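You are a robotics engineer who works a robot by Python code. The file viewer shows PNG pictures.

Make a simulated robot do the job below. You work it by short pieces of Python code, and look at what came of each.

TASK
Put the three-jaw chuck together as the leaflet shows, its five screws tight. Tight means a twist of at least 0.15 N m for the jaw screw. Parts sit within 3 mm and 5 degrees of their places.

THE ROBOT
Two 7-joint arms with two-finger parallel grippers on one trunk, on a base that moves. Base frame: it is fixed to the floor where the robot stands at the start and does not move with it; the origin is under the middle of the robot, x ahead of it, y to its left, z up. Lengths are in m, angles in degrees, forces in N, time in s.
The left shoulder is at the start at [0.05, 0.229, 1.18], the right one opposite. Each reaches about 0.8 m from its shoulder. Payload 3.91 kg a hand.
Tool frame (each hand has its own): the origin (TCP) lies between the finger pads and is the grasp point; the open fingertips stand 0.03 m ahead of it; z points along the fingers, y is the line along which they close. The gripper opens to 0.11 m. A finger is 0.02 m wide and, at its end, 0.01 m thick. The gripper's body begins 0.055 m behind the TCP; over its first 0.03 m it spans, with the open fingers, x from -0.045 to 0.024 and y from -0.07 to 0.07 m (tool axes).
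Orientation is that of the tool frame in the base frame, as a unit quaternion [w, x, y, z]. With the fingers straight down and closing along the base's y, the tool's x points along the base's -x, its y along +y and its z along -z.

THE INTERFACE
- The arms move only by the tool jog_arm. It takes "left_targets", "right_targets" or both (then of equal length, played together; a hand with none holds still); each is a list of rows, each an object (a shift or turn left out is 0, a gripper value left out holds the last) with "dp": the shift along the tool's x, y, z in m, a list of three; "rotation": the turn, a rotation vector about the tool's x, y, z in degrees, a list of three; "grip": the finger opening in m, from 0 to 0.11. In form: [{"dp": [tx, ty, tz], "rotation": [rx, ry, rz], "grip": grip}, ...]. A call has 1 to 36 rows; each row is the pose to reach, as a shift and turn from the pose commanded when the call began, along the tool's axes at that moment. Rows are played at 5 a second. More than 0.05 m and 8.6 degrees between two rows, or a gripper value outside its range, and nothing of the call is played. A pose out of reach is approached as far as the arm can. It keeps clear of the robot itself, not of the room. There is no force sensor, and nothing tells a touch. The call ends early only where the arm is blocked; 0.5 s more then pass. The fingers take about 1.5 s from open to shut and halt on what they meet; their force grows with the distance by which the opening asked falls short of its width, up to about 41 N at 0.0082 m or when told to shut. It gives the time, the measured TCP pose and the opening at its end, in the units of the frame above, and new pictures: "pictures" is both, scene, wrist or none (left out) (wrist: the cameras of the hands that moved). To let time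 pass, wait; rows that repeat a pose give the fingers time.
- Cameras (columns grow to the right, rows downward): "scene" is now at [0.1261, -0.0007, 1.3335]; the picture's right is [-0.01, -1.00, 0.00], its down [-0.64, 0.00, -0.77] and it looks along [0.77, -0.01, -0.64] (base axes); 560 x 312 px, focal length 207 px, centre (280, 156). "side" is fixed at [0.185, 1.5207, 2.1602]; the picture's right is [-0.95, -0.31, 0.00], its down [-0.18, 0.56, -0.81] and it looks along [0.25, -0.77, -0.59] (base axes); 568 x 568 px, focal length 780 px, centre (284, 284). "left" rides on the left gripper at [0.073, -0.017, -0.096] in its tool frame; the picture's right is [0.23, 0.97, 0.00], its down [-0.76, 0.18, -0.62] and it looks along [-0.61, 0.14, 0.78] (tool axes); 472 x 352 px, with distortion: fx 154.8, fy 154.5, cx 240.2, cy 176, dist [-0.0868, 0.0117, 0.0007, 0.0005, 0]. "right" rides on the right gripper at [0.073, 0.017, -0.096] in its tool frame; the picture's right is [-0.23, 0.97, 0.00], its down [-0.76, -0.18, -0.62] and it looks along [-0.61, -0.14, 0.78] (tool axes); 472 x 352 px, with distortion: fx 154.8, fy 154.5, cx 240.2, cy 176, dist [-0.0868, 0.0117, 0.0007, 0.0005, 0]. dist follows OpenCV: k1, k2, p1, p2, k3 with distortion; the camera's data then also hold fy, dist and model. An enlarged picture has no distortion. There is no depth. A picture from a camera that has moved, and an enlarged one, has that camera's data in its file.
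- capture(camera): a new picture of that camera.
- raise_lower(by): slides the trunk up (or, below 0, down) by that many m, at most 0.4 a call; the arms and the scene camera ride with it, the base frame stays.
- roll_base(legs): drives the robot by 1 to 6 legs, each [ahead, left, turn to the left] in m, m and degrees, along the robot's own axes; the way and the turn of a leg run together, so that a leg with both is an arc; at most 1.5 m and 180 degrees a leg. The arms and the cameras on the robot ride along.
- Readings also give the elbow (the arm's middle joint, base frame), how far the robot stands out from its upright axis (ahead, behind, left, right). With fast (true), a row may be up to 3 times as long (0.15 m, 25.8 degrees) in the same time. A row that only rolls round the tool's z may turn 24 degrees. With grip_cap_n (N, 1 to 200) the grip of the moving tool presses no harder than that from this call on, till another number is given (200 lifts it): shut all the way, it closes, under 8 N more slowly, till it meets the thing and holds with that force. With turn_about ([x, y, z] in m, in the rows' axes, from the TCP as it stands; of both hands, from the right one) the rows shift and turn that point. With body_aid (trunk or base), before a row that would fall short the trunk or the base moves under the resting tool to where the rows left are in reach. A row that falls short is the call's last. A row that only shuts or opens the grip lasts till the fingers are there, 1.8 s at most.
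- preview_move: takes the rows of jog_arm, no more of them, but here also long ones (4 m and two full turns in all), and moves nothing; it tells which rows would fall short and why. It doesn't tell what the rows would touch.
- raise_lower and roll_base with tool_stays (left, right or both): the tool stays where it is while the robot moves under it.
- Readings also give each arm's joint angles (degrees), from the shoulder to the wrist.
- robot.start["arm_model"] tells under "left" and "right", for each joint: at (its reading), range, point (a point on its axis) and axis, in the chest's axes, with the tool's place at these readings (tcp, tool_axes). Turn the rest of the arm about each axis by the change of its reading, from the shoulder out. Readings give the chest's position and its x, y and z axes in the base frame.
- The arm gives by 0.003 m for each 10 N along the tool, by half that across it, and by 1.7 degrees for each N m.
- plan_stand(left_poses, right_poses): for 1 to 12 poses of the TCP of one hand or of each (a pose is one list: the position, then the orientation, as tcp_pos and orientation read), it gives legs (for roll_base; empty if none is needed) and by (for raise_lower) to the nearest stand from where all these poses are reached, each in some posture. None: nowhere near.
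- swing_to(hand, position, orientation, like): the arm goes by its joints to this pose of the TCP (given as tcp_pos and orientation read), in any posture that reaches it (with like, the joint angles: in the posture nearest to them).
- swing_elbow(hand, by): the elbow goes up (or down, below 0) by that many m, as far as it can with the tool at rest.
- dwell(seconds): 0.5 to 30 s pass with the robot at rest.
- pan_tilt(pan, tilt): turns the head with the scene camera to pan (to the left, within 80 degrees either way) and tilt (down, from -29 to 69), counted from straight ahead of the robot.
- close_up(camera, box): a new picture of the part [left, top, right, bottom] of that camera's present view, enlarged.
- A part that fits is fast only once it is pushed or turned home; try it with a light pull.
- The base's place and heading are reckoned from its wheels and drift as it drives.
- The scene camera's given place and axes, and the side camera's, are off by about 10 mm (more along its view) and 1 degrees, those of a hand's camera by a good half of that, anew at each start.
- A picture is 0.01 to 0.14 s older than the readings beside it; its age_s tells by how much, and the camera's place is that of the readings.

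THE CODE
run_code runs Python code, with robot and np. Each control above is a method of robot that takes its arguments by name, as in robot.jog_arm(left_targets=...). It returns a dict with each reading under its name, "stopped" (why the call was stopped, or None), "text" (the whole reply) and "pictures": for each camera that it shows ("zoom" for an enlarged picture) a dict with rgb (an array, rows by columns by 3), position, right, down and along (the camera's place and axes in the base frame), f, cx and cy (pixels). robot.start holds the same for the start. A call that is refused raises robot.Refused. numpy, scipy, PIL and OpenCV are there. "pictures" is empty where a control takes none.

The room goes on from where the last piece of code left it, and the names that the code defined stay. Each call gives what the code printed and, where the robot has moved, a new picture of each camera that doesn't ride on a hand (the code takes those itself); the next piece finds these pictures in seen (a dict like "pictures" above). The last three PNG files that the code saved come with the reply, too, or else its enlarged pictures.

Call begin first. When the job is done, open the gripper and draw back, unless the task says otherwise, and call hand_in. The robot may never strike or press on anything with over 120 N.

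Request:
begin()

```text
The code runs in /workdir/runs/start0.
time: 0.0
left_tcp_pos: [0.3765, 0.2377, 1.2146]
left_orientation: [0.0, 0.0, 1.0, 0.0]
left_grip_width: 0.1099
left_joint angles: [-22.0, 135.5, 45.9, 106.8, 133.8, -90.2, 44.0]
left_elbow: [0.1502, 0.4346, 1.3908]
right_tcp_pos: [0.3935, -0.1392, 1.1267]
right_orientation: [0.0, 0.0, 1.0, 0.0]
right_grip_width: 0.1099
right_joint angles: [92.7, 37.2, -66.8, 110.6, -78.6, 112.3, -103.9]
right_elbow: [0.3051, -0.4025, 1.2017]
trunk travel left (down, up): [-0.4, 0.103]
robot x, y, heading: [-0.0007, 0.0027, -0.0]
stands out: [0.438, 0.295, 0.51, 0.469]
chest position: [-0.0, 0.0004, 1.1811]
chest axes: [[1.0, 0.0, 0.0], [0.0, 1.0, 0.0], [0.0, 0.0, 1.0]]
head pan, tilt: [-0.4, 39.7]
at 0 s; pictures: scene, side
```

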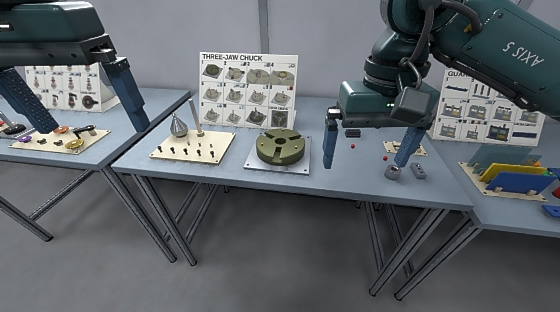

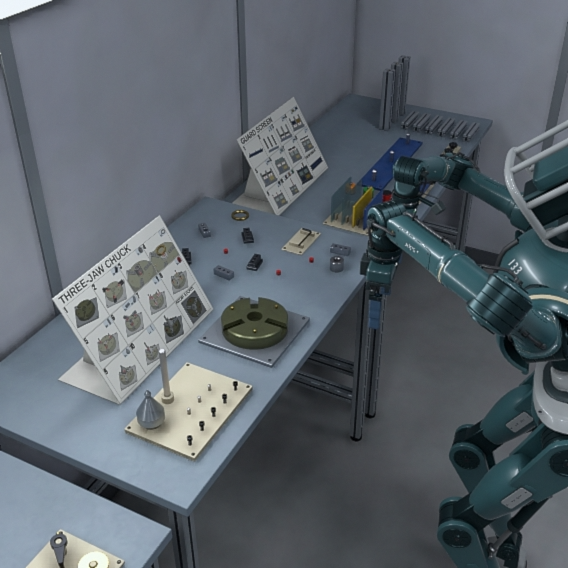

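```python
r=robot.close_up(camera='scene',box=[190,45,305,135])
print(r['text'])
r=robot.close_up(camera='side',box=[45,205,225,405])
print(robot.start['arm_model'])
print(robot.start.keys())
```

```text
3.47 times; it has an f, cx and cy of its own
{'left': {'at': [-22.01, 135.53, 45.87, 106.84, 133.83, -90.24, 43.96], 'range': [[-66.0, 170.0], [-23.0, 147.0], [-147.0, 147.0], [2.0, 144.0], [-164.0, 164.0], [-115.0, 115.0], [-172.0, 172.0]], 'point': [[0.05, 0.1646, 0.0], [0.05, 0.229, 0.0], [0.0749, 0.2941, 0.0615], [0.1496, 0.4359, 0.2092], [0.2287, 0.3798, 0.2235], [0.3758, 0.2384, 0.2245], [0.3758, 0.2384, 0.1695]], 'axis': [[0.0, -1.0, 0.0], [0.9271, 0.0, -0.3748], [-0.2675, -0.7005, -0.6617], [0.4827, 0.4969, -0.7212], [-0.7207, 0.6933, -0.0047], [-0.6933, -0.7207, -0.0004], [-0.0007, 0.0002, 1.0]], 'slides': [False, False, False, False, False, False, False], 'tcp': [0.3759, 0.2383, 0.0345], 'tool_axes': [[-1.0, -0.0012, -0.0007], [-0.0012, 1.0, -0.0002], [0.0007, -0.0002, -1.0]]}, 'right': {'at': [92.66, 37.17, -66.78, 110.58, -78.6, 112.32, -103.87], 'range': [[-66.0, 170.0], [-23.0, 147.0], [-147.0, 147.0], [2.0, 144.0], [-164.0, 164.0], [-115.0, 115.0], [-172.0, 172.0]], 'point': [[0.05, -0.1646, 0.0], [0.05, -0.229, 0.0], [0.124, -0.2852, 0.0034], [0.3075, -0.4016, 0.0199], [0.3475, -0.3216, 0.06], [0.3928, -0.1384, 0.1375], [0.3928, -0.1384, 0.0825]], 'axis': [[0.0, -1.0, 0.0], [0.0465, 0.0, -0.9989], [0.796, -0.6041, 0.037], [-0.2807, -0.3142, 0.9069], [0.2222, 0.898, 0.3799], [-0.9708, 0.2399, 0.0007], [-0.0006, 0.0003, -1.0]], 'slides': [False, False, False, False, False, False, False], 'tcp': [0.3927, -0.1383, -0.0525], 'tool_axes': [[-1.0, 0.0002, 0.0006], [0.0002, 1.0, 0.0003], [-0.0006, 0.0003, -1.0]]}}
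dict_keys(['stopped', 'text', 'time', 'left_tcp_pos', 'left_orientation', 'left_grip_width', 'left_joint angles', 'left_elbow', 'right_tcp_pos', 'right_orientation', 'right_grip_width', 'right_joint angles', 'right_elbow', 'trunk travel left (down, up)', 'robot x, y, heading', 'stands out', 'chest position', 'chest axes', 'head pan, tilt', 'pictures', 'arm_model'])
at 0 s; pictures: 002_zoom.png, 003_zoom.png
```

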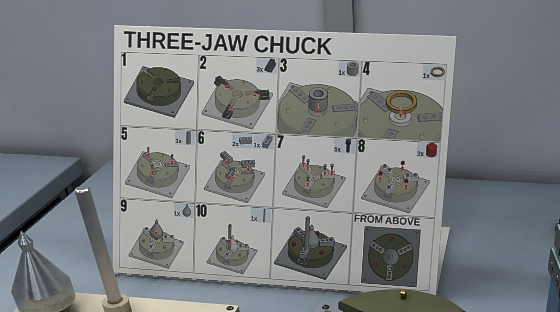

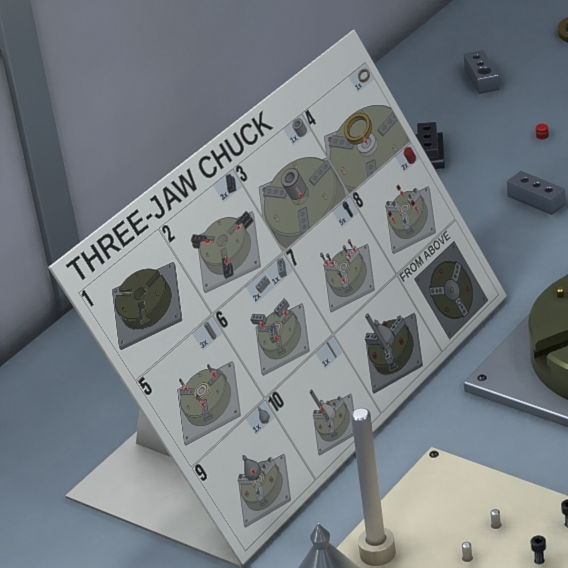

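```python
import cv2
from PIL import Image
def save(img,name,scale=1):
    if scale!=1: img=cv2.resize(img,None,fx=scale,fy=scale,interpolation=cv2.INTER_CUBIC)
    Image.fromarray(img).save(name)
def zoom(cam,box,name=None,scale=1):
    r=robot.close_up(camera=cam,box=[float(b) for b in box]); p=r['pictures']['zoom']
    if name: save(p['rgb'],name,scale)
    return p
p=zoom('scene',[198,58,291,110],'a.png',2.5)
p=zoom('scene',[198,80,291,132],'b.png',2.5)
p=zoom('side',[115,215,210,310],'c.png',2)
print(p.keys(), p['rgb'].shape)
```

```text
dict_keys(['position', 'right', 'down', 'along', 'f', 'cx', 'cy', 'age_s', 'rgb']) (568, 568, 3)
at 0 s; pictures: a.png, b.png, c.png
```

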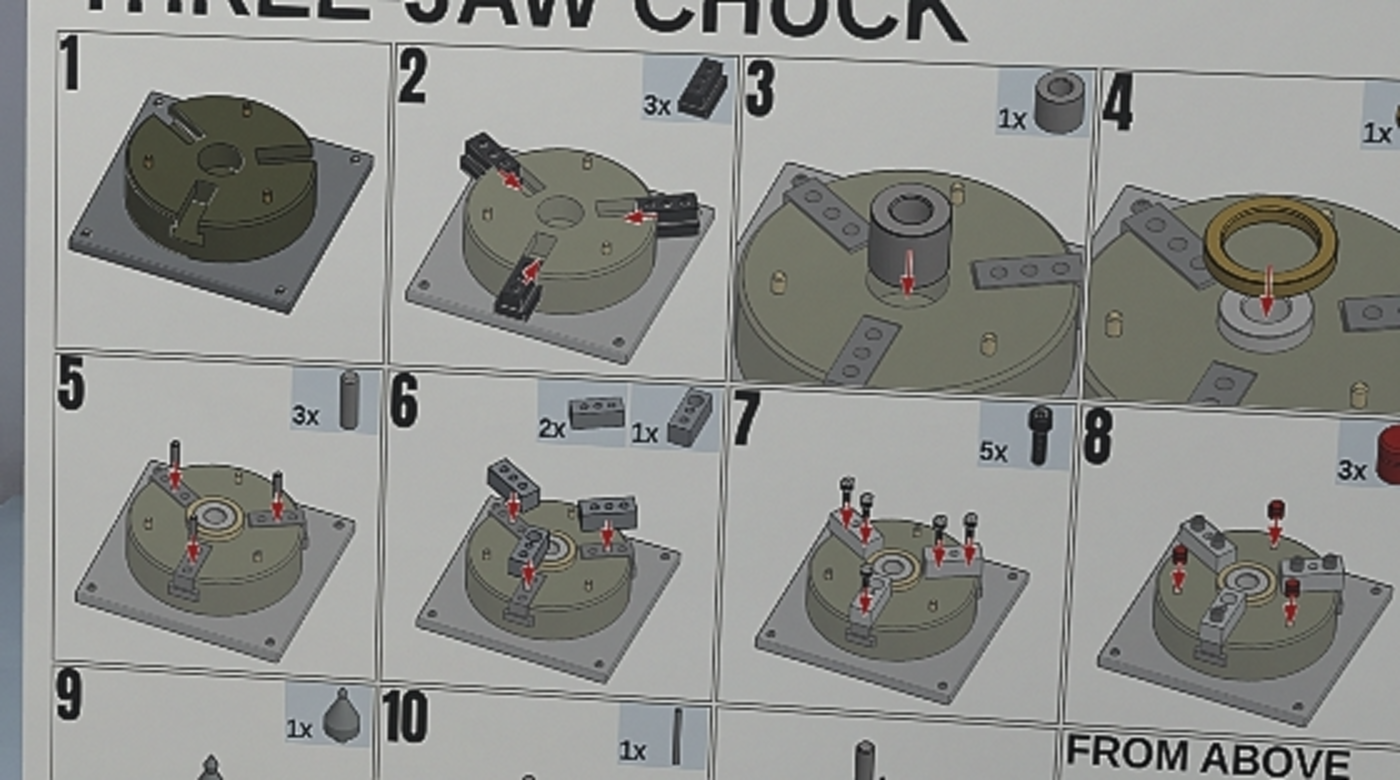

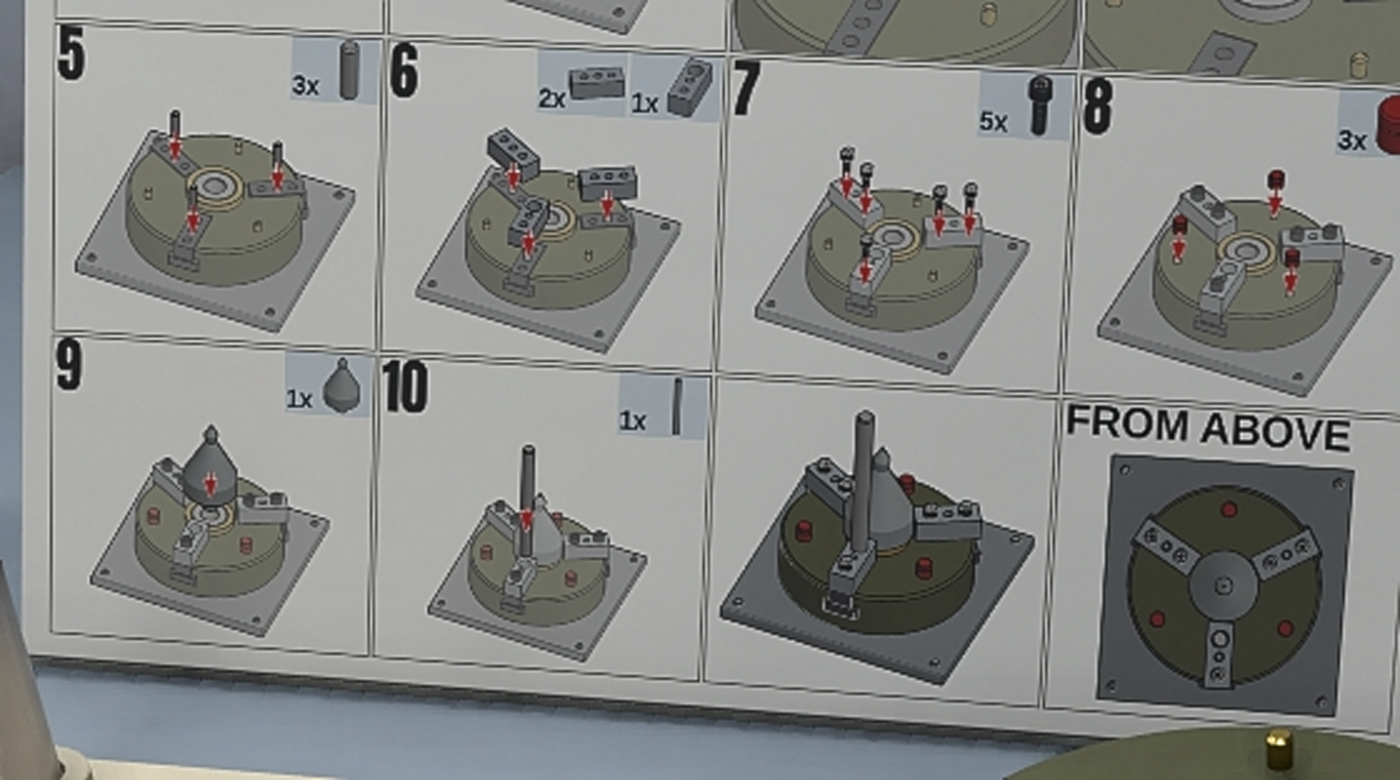

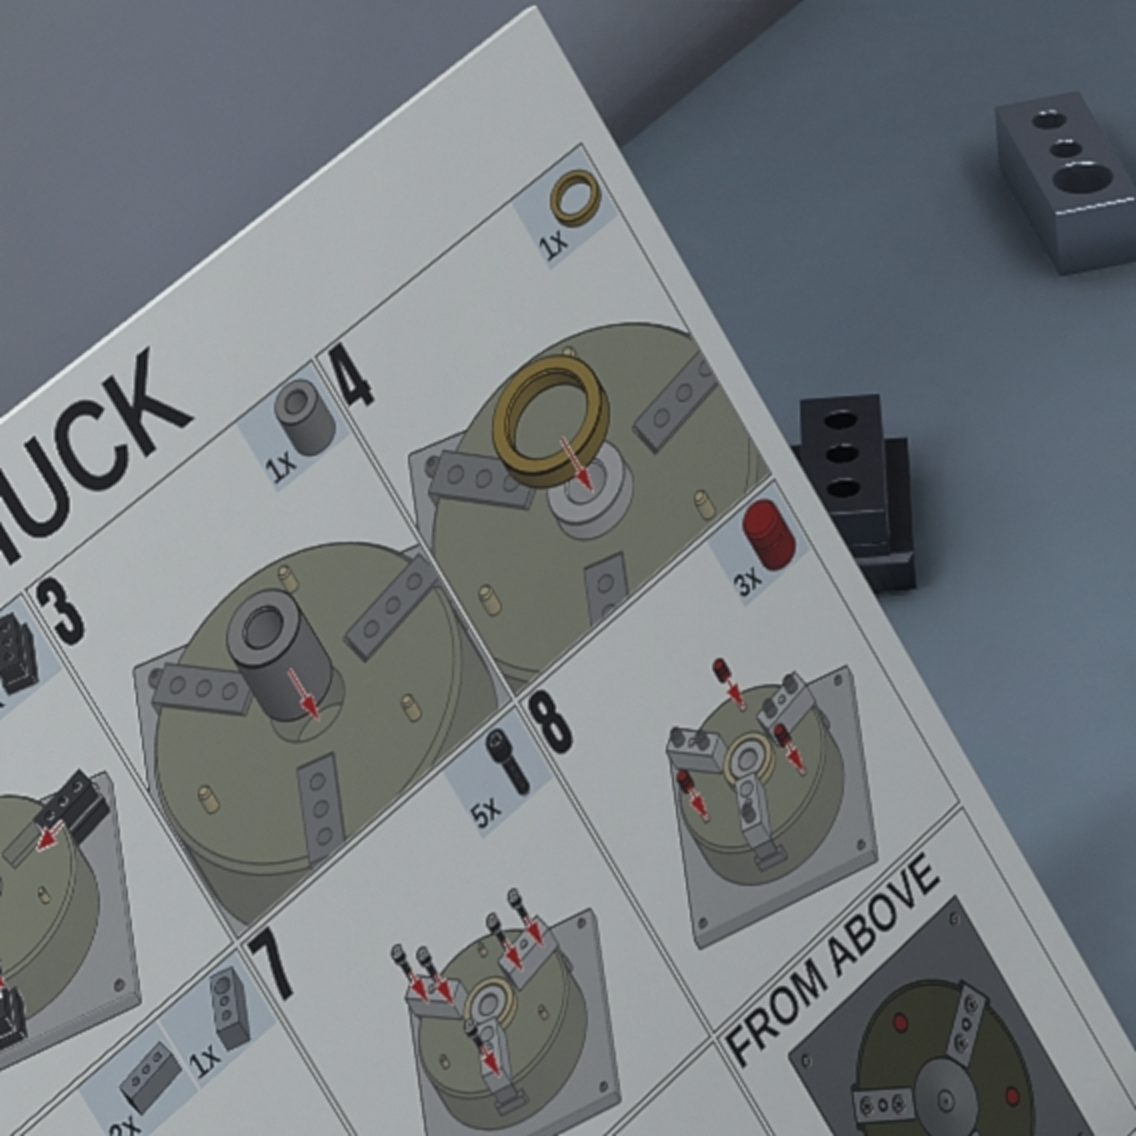

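```python
p=zoom('side',[175,195,275,295],'a.png',2)
p=zoom('side',[265,205,360,300],'b.png',2)
p=zoom('side',[120,335,255,470],'c.png',2)
```

```text
at 0 s; pictures: a.png, b.png, c.png
```

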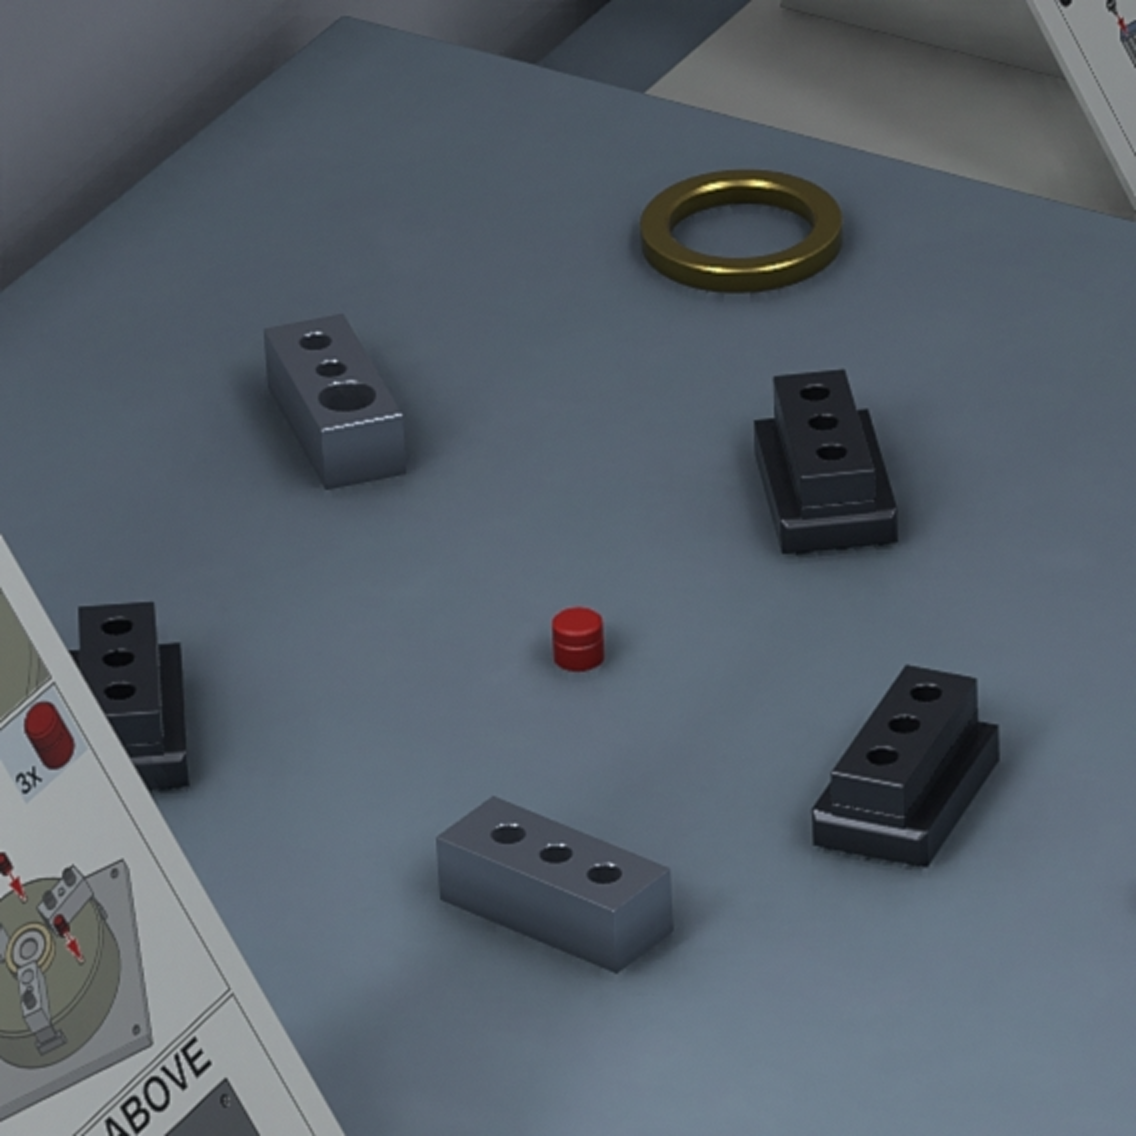

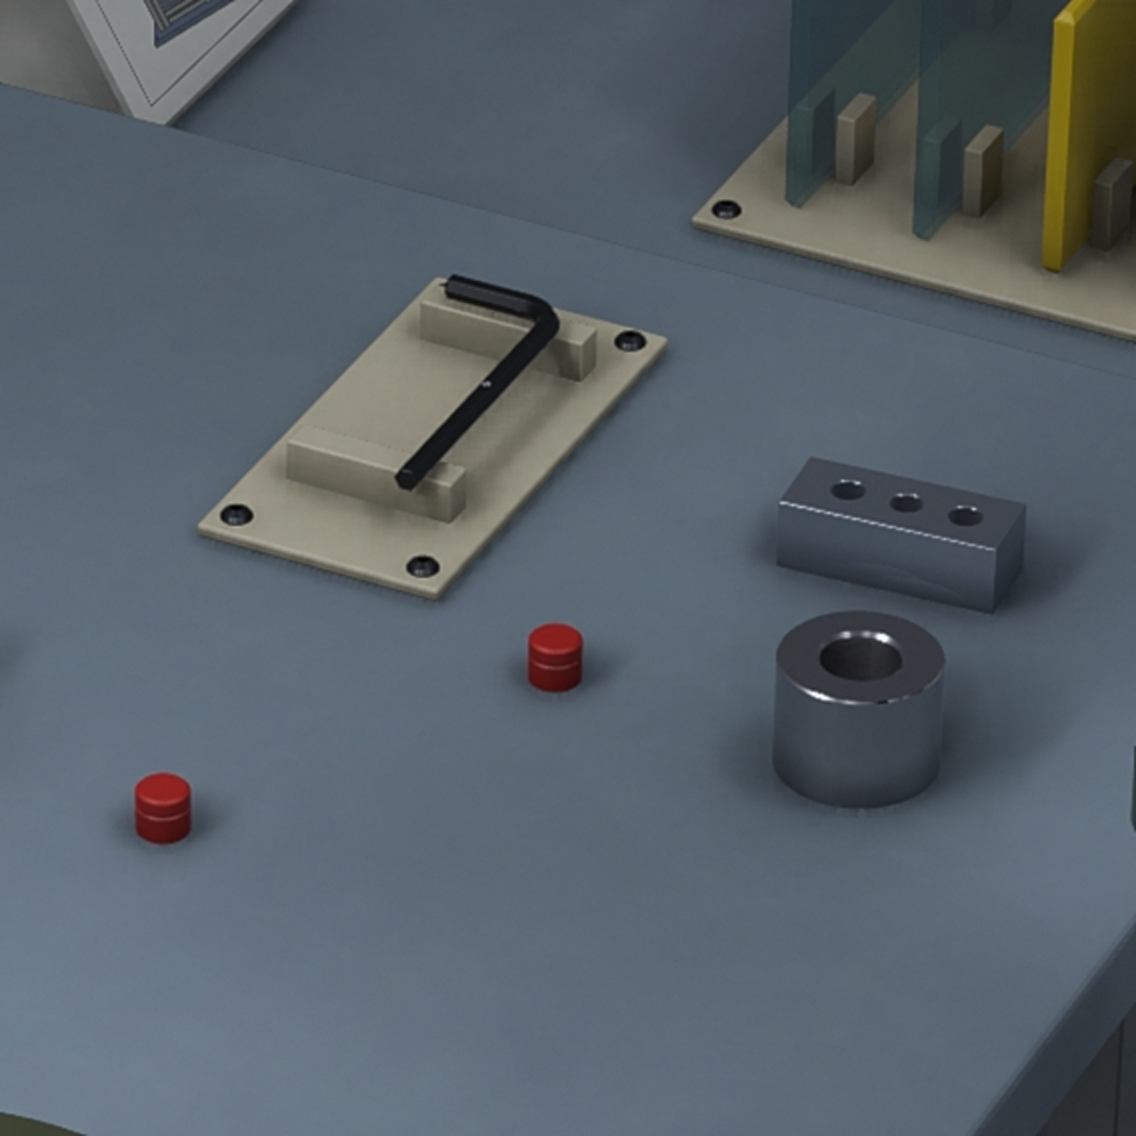

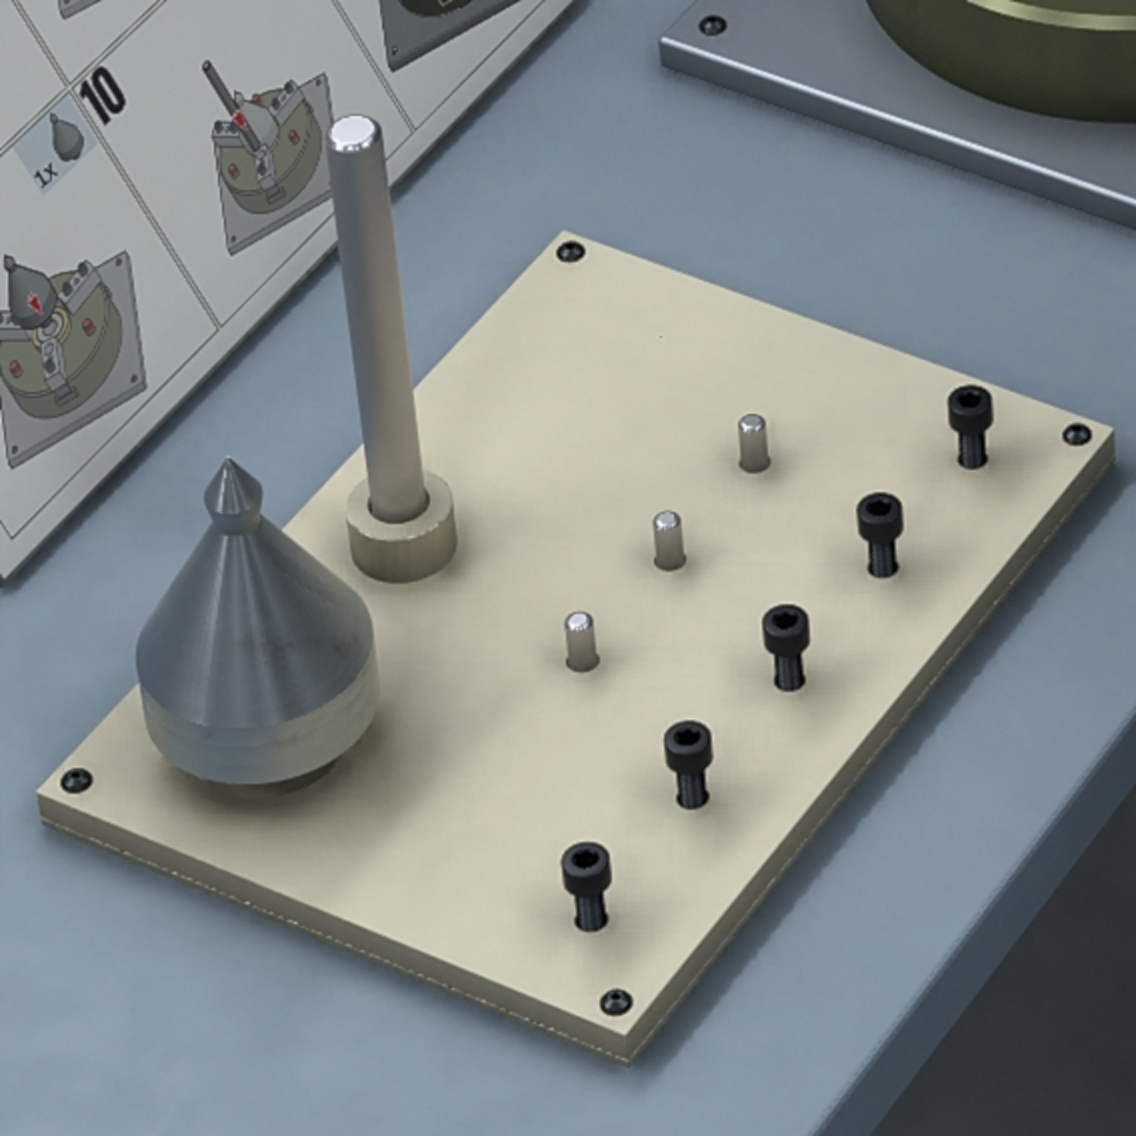

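```python
p=zoom('side',[198,270,312,384],'a.png',2)
p=zoom('scene',[232,122,325,174],'b.png',2.5)
p=zoom('scene',[140,110,240,166],'c.png',2.5)
print(robot.start['pictures']['side']['position'],robot.start['pictures']['scene']['position'])
```

```text
[0.185  1.5207 2.1602] [ 1.2610e-01 -7.0000e-04  1.3335e+00]
at 0 s; pictures: a.png, b.png, c.png
```

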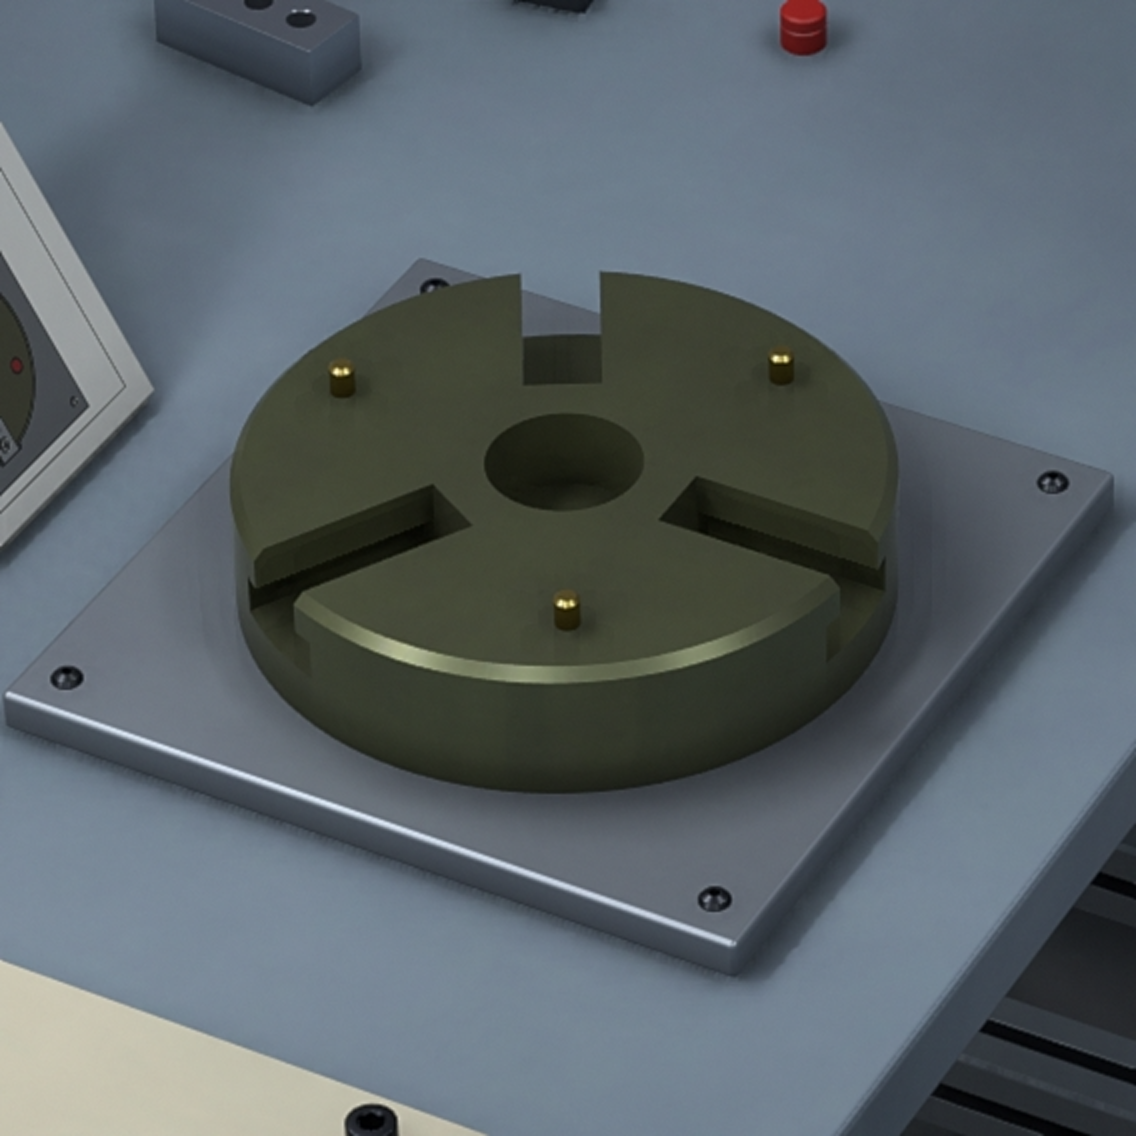

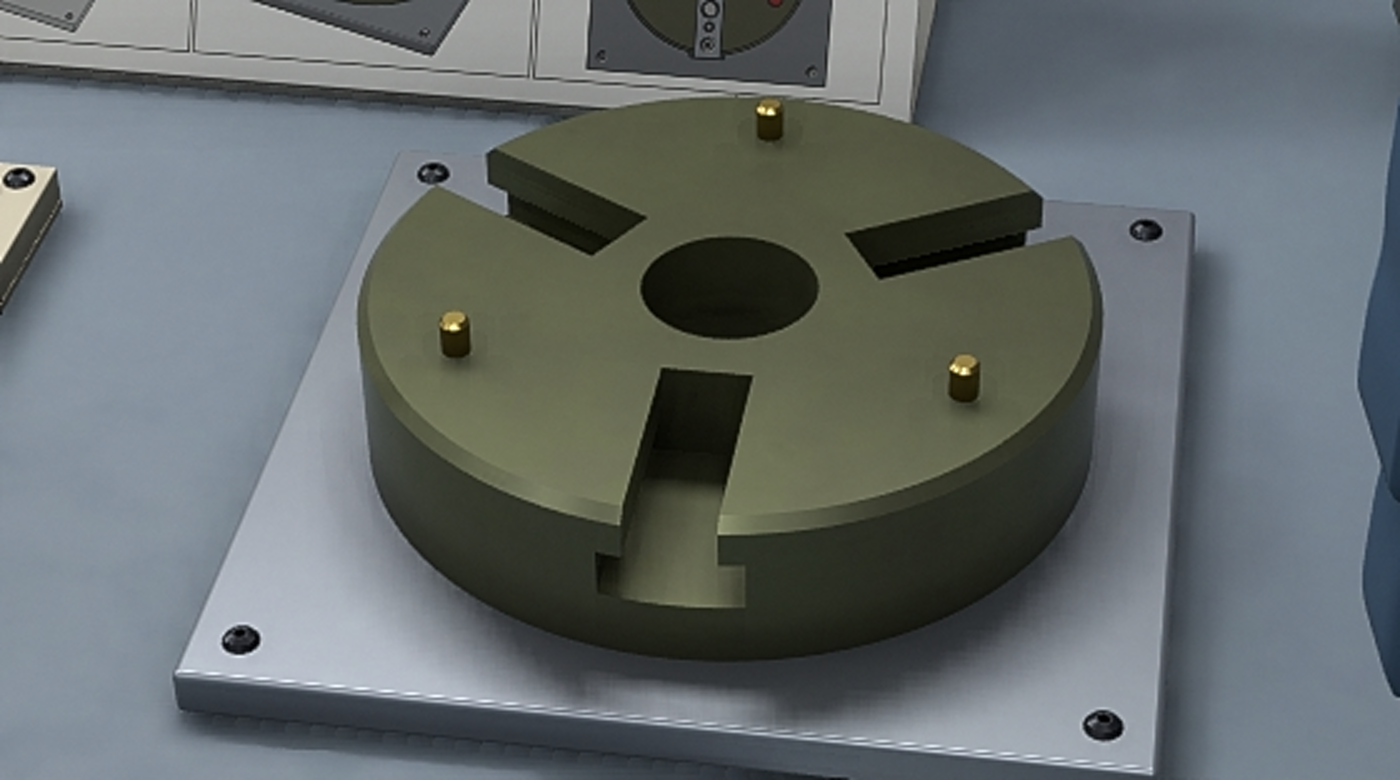

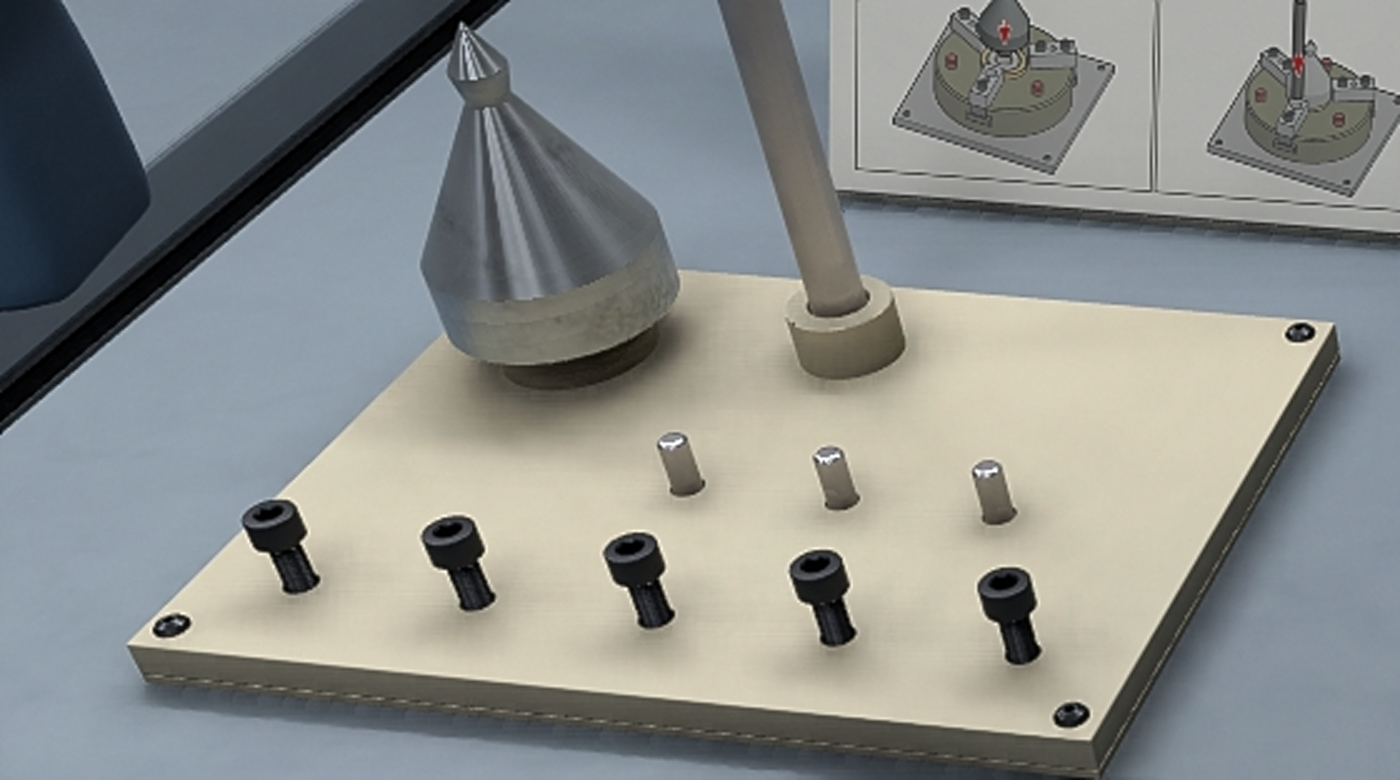

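```python
import time
from scipy.spatial.transform import Rotation as Rot
from scipy.optimize import least_squares
np.set_printoptions(precision=4,suppress=True,linewidth=160)
def ray(p,u,v):
    x=(u-p['cx'])/p['f']; y=(v-p['cy'])/p.get('fy',p['f'])
    if p.get('dist') is not None:
        K=np.array([[p['f'],0,p['cx']],[0,p['fy'],p['cy']],[0,0,1.]])
        x,y=cv2.undistortPointsIter(np.array([[[u,v]]],float),K,np.array(p['dist'],float),None,None,(cv2.TERM_CRITERIA_COUNT,50,0))[0,0]
    d=np.array(p['along'])+x*np.array(p['right'])+y*np.array(p['down'])
    return np.array(p['position'],float),d/np.linalg.norm(d)
def tri(rays):
    A=np.zeros((3,3));b=np.zeros(3)
    for o,d in rays:
        M=np.eye(3)-np.outer(d,d);A+=M;b+=M@o
    x=np.linalg.solve(A,b)
    return x,[float(np.linalg.norm(np.cross(x-o,d))) for o,d in rays]
def onz(p,u,v,z):
    o,d=ray(p,u,v); return o+d*(z-o[2])/d[2]
S=robot.close_up(camera='side',box=[198,270,312,384])['pictures']['zoom']
C=robot.close_up(camera='scene',box=[232,122,325,174])['pictures']['zoom']
print({k:v for k,v in S.items() if k!='rgb'});print({k:v for k,v in C.items() if k!='rgb'})
pts={'centre':((564,462),(730,287)),'nipL':((567,598),(454,318)),'nipR':((781,355),(964,361)),'nipF':((341,366),(770,104)),
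'bFL':((714,898),(240,638)),'bFR':((1052,481),(1103,724)),'bBL':((66,677),(433,172)),'bBR':((435,288),(1146,230))}
for k,(a,b) in pts.items():
    print(k,tri([ray(S,a[0]/2,a[1]/2),ray(C,b[0]/2.5,b[1]/2.5)]))
print(robot.start['text'])
w=robot.capture(camera='right')['pictures']['right']
print({k:v for k,v in w.items() if k!='rgb'})
save(w['rgb'],'a.png',2)
w=robot.capture(camera='left')['pictures']['left']
save(w['rgb'],'b.png',2)
```

```text
{'position': array([0.185 , 1.5207, 2.1602]), 'right': array([-0.9511, -0.3088,  0.    ]), 'down': array([-0.1812,  0.5582, -0.8097]), 'along': array([ 0.25  , -0.7701, -0.5868]), 'f': 3887.7, 'cx': 428.5, 'cy': 69.8, 'age_s': 0.052}
{'position': array([ 0.1261, -0.0007,  1.3335]), 'right': array([-0.0068, -1.    ,  0.    ]), 'down': array([-0.6385,  0.0044, -0.7696]), 'along': array([ 0.7696, -0.0053, -0.6386]), 'f': 1240.8, 'cx': 289.0, 'cy': 204.0, 'age_s': 0.032}
centre (array([ 0.7637, -0.006 ,  0.8748]), [0.002382876969331559, 0.0023828769693314718])
nipL (array([0.7382, 0.0611, 0.8853]), [0.0012776259453546393, 0.0012776259453544314])
nipR (array([ 0.7215, -0.0615,  0.8816]), [0.0035060802080085092, 0.003506080208008373])
nipF (array([ 0.8314, -0.0166,  0.8849]), [0.003710058629903784, 0.0037100586299039728])
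bFL (array([0.6804, 0.1105, 0.8362]), [0.0015622741740984709, 0.001562274174098494])
bFR (array([ 0.6531, -0.0931,  0.8286]), [0.0015177593903187838, 0.0015177593903189018])
bBL (array([0.8743, 0.0781, 0.8375]), [0.0016192512506087698, 0.0016192512506090144])
bBR (array([ 0.8461, -0.123 ,  0.8326]), [0.0046067380070747566, 0.004606738007074554])
time: 0.0
left_tcp_pos: [0.3765, 0.2377, 1.2146]
left_orientation: [0.0, 0.0, 1.0, 0.0]
left_grip_width: 0.1099
left_joint angles: [-22.0, 135.5, 45.9, 106.8, 133.8, -90.2, 44.0]
left_elbow: [0.1502, 0.4346, 1.3908]
right_tcp_pos: [0.3935, -0.1392, 1.1267]
right_orientation: [0.0, 0.0, 1.0, 0.0]
right_grip_width: 0.1099
right_joint angles: [92.7, 37.2, -66.8, 110.6, -78.6, 112.3, -103.9]
right_elbow: [0.3051, -0.4025, 1.2017]
trunk travel left (down, up): [-0.4, 0.103]
robot x, y, heading: [-0.0007, 0.0027, -0.0]
stands out: [0.438, 0.295, 0.51, 0.469]
chest position: [-0.0, 0.0004, 1.1811]
chest axes: [[1.0, 0.0, 0.0], [0.0, 1.0, 0.0], [0.0, 0.0, 1.0]]
head pan, tilt: [-0.4, 39.7]
{'position': array([ 0.3203, -0.1228,  1.2242]), 'right': array([0.2272, 0.9738, 0.0005]), 'down': array([ 0.7621, -0.178 ,  0.6226]), 'along': array([ 0.6063, -0.141 , -0.7826]), 'f': 154.8, 'cx': 240.2, 'cy': 176.0, 'fy': 154.5, 'dist': array([-0.0868,  0.0117,  0.0007,  0.0005,  0.    ]), 'model': 'radial', 'age_s': 0.023}
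at 0 s; pictures: a.png, b.png
```

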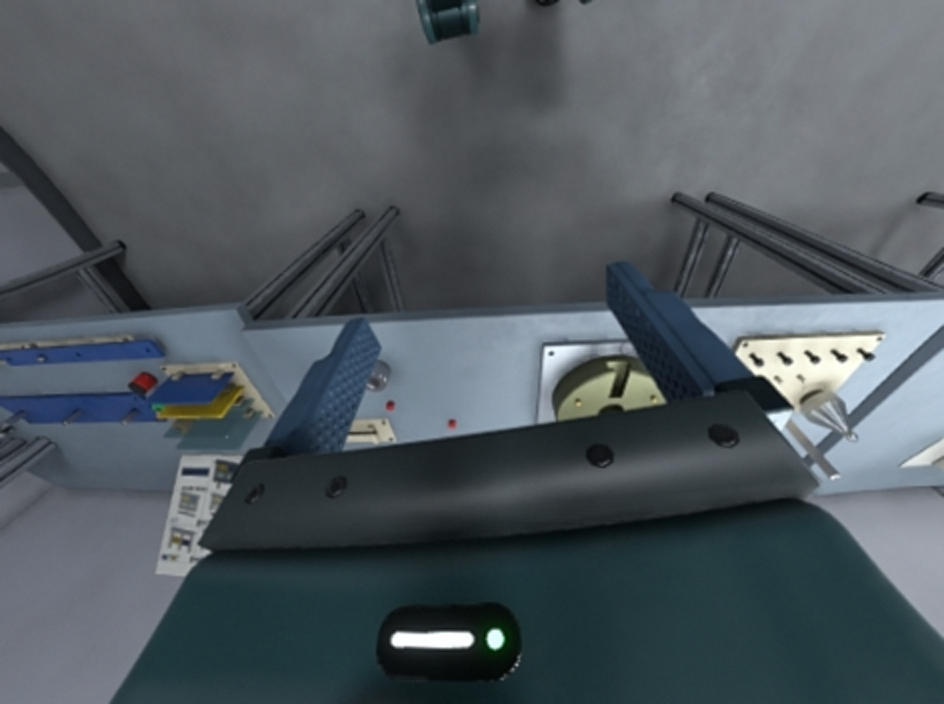

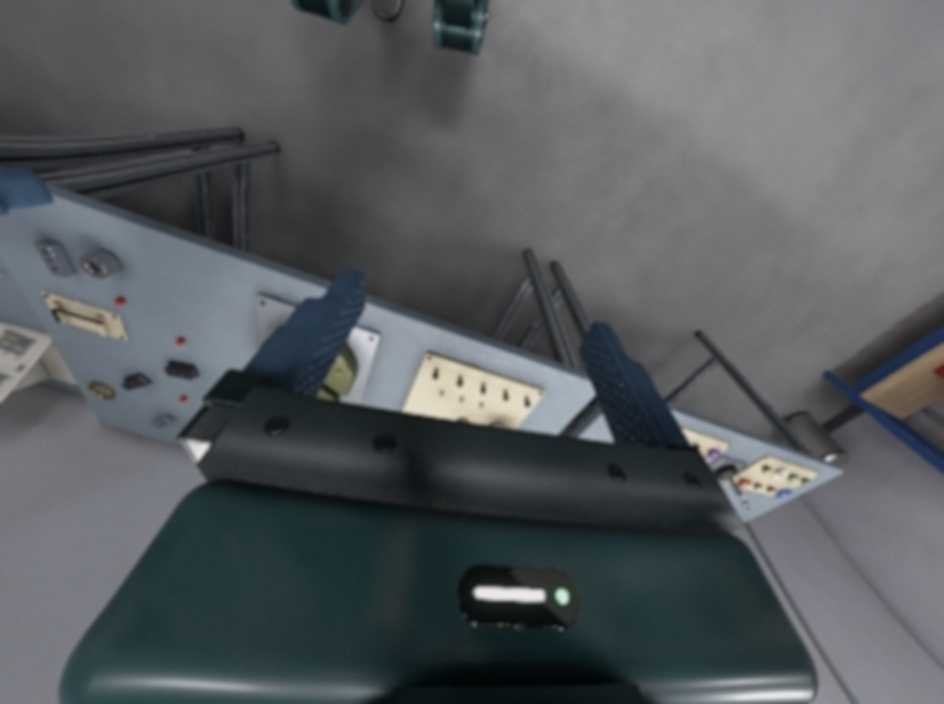

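```python
sd=robot.start['pictures']['side']
def sidept(box,u,v,z,n=1136):
    return onz(sd,box[0]+u/n*(box[2]-box[0]),box[1]+v/n*(box[3]-box[1]),z)
b1=[175,195,275,295];b2=[265,205,360,300];b3=[120,335,255,470]
rough={'ring':sidept(b1,741,222,.83),'jawS':sidept(b1,331,368,.842),'slideA':sidept(b1,823,422,.842),'slideB':sidept(b1,118,658,.842),'slideC':sidept(b1,904,724,.842),
'jaw1':sidept(b1,556,853,.842),'cap1':sidept(b1,578,622,.835),'jaw2':sidept(b2,906,502,.842),'bush':sidept(b2,860,657,.855),'cap2':sidept(b2,555,640,.835),'cap3':sidept(b2,163,790,.835),
'key':sidept(b2,487,384,.84),'scr1':sidept(b3,590,925,.833),'scr5':sidept(b3,972,462,.833),'pin1':sidept(b3,582,662,.833),'pin3':sidept(b3,754,463,.833),'rod':sidept(b3,403,550,.833),'cone':sidept(b3,265,750,.833),
'edge1':onz(sd,187,514,.82),'edge2':onz(sd,363,275,.82),'leafL':onz(sd,121,403,.82),'leafR':onz(sd,213,309,.82),'back':onz(sd,205,197,.82)}
for k,v in rough.items(): print(k,v)
r=robot.close_up(camera='scene',box=[305,95,435,175]);save(r['pictures']['zoom']['rgb'],'a.png',2.5)
r=robot.close_up(camera='side',box=[340,230,435,335]);save(r['pictures']['zoom']['rgb'],'b.png',2)
r=robot.close_up(camera='side',box=[300,300,568,568]);save(r['pictures']['zoom']['rgb'],'c.png',1.5)
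```

```text
ring [ 1.0106 -0.5531  0.83  ]
jawS [ 1.0849 -0.4239  0.842 ]
slideA [ 0.9433 -0.4399  0.842 ]
slideB [ 1.0821 -0.27    0.842 ]
slideC [ 0.871  -0.3053  0.842 ]
jaw1 [ 0.9368 -0.2211  0.842 ]
cap1 [ 0.9754 -0.3342  0.835 ]
jaw2 [ 0.6403 -0.4481  0.842 ]
bush [ 0.6289 -0.3569  0.855 ]
cap2 [ 0.7112 -0.3693  0.835 ]
cap3 [ 0.7849 -0.2756  0.835 ]
key [ 0.7601 -0.4719  0.84  ]
scr1 [0.7609 0.4329 0.833 ]
scr5 [0.727  0.2345 0.833 ]
pin1 [0.8022 0.3435 0.833 ]
pin3 [0.787  0.2545 0.833 ]
rod [0.8687 0.3185 0.833 ]
cone [0.8719 0.4016 0.833 ]
edge1 [0.6961 0.5998 0.82  ]
edge2 [ 0.5466 -0.3541  0.82  ]
leafL [0.9794 0.35   0.82  ]
leafR [ 0.9084 -0.0631  0.82  ]
back [ 1.1742 -0.6415  0.82  ]
at 0 s; pictures: a.png, b.png, c.png
```

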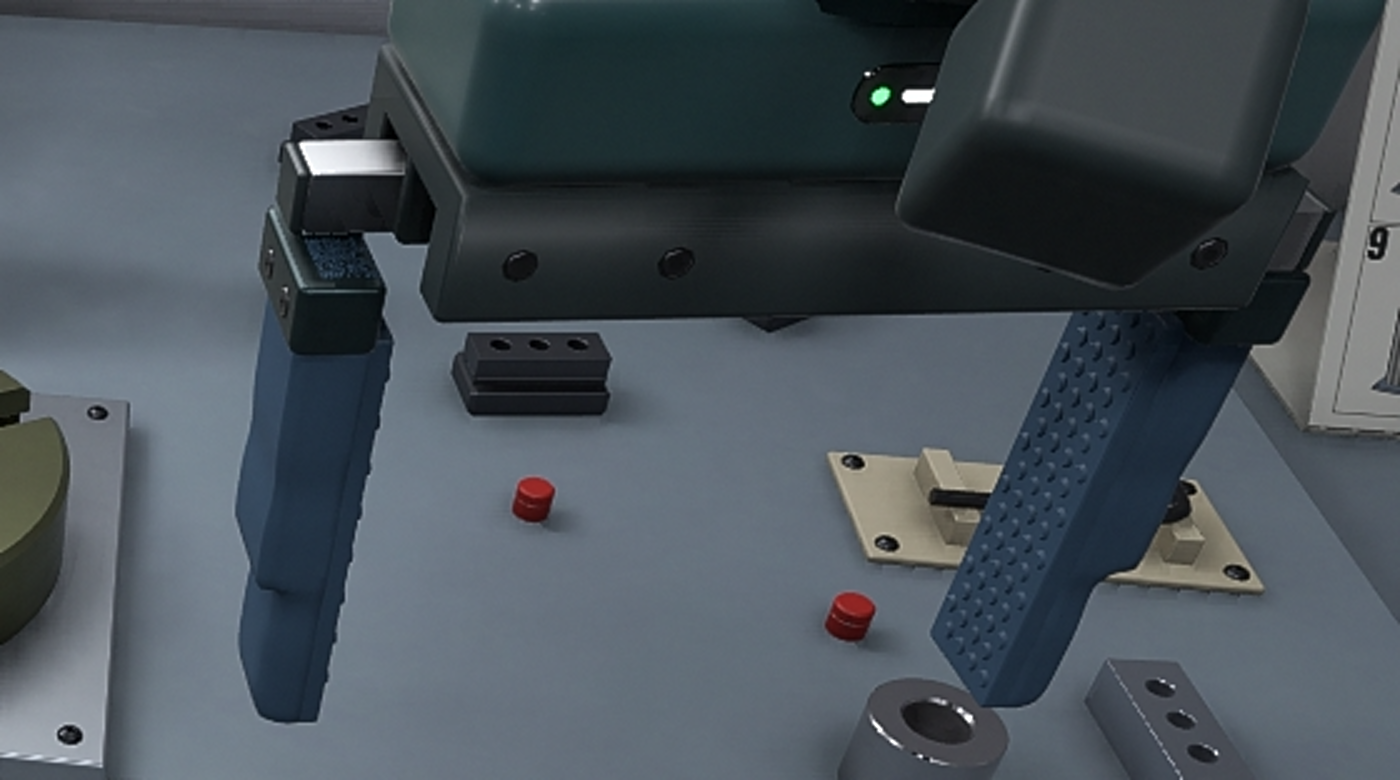

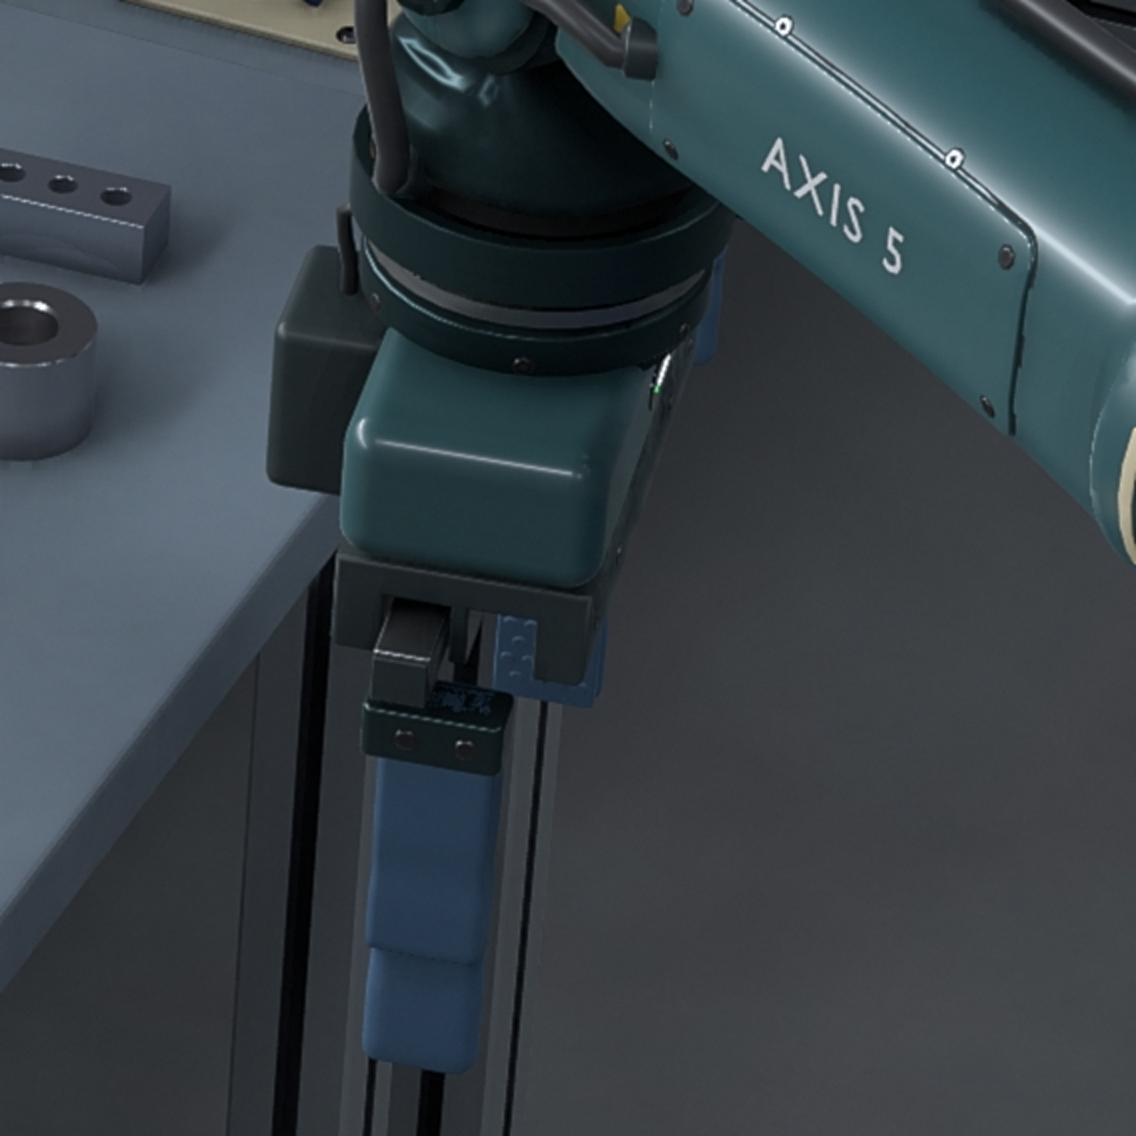

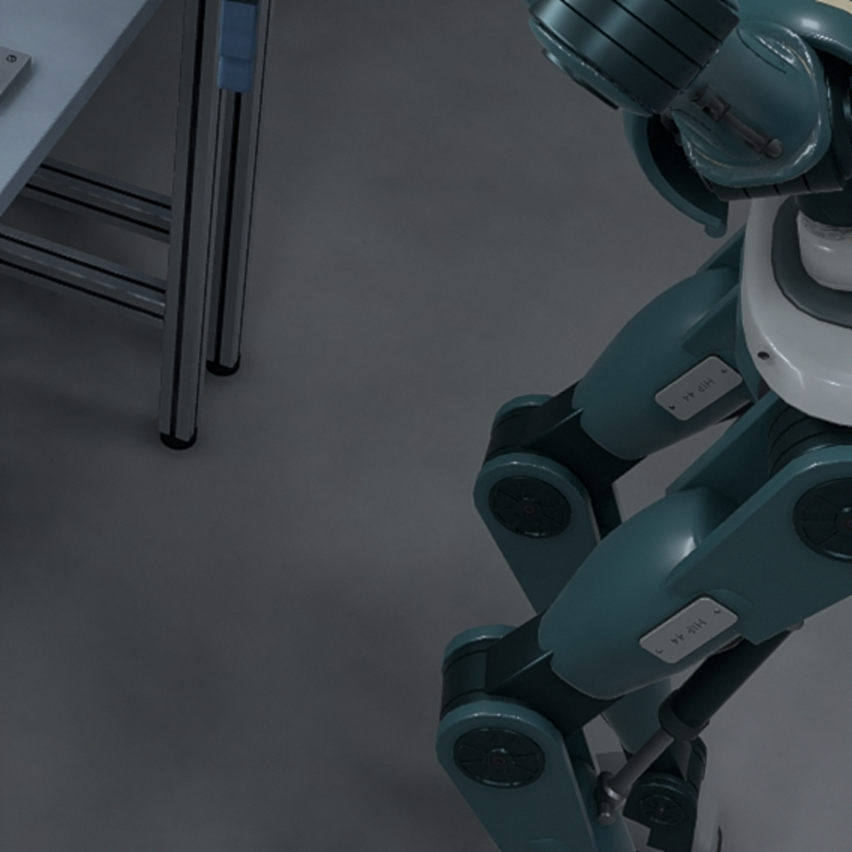

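```python
AM=robot.start['arm_model']
def q2R(q): return Rot.from_quat([q[1],q[2],q[3],q[0]]).as_matrix()
def R2q(R):
    q=Rot.from_matrix(R).as_quat(); return [float(q[3]),float(q[0]),float(q[1]),float(q[2])]
def rv(v): return Rot.from_rotvec(np.radians(np.array(v,float))).as_matrix()
def Rz(a): return rv([0,0,a])
RD=np.array([[-1.,0,0],[0,1,0],[0,0,-1]])
def down(yaw,tilt=0):  # yaw about base z; tilt>0: fingers lean toward tool -x (away from camera side)
    return Rz(yaw)@RD@rv([0,-tilt,0])
def fk(h,q,full=False):
    m=AM[h];R=np.eye(3);t=np.zeros(3);P=[]
    for i in range(7):
        a=np.array(m['axis'][i]);a=a/np.linalg.norm(a);p=np.array(m['point'][i])
        P.append(R@p+t)
        Ri=rv(a*(q[i]-m['at'][i]))
        t=R@(p-Ri@p)+t;R=R@Ri
    out=(R@np.array(m['tcp'])+t,R@np.array(m['tool_axes']).T)
    return out+(P,) if full else out
print(down(0,20)[:,2])
def P(p,R): return [float(x) for x in p]+R2q(R)
for nm in ['jawS','slideB','ring']:
  for tl in [0,20]:
    try:
        r=robot.plan_stand(right_poses=[P(list(rough[nm][:2])+[0.86],down(-8,tl))]); print(nm,tl,r['text'])
    except Exception as e: print(e)
r=robot.plan_stand(right_poses=[P([.764,-.006,.92],down(-8)),P([.85,.06,.92],down(-8)),P([.63,-.36,.87],down(-8)),P([1.085,-.42,.87],down(-8,20))],left_poses=[P([.764,-.006,.92],down(-8)),P([.87,.4,.92],down(-8))]);print(r['text'])
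```

```text
[ 0.342   0.     -0.9397]
jawS 0 legs: [[0.3, -0.225, 0.0], [0.0, 0.0, 60.0]]
by: -0.1
jawS 20 legs: [[0.375, -0.075, 0.0], [0.0, 0.0, 30.0]]
by: -0.2
slideB 0 legs: [[0.375, 0.0, 0.0], [0.0, 0.0, 60.0]]
by: -0.2
slideB 20 legs: [[0.375, 0.0, 0.0], [0.0, 0.0, 30.0]]
by: -0.1
ring 0 legs: [[0.3, -0.225, 0.0], [0.0, 0.0, 60.0]]
by: -0.1
ring 20 legs: [[0.3, -0.225, 0.0], [0.0, 0.0, 30.0]]
by: -0.1
legs: None
by: None
at 0 s; pictures: scene, side
```

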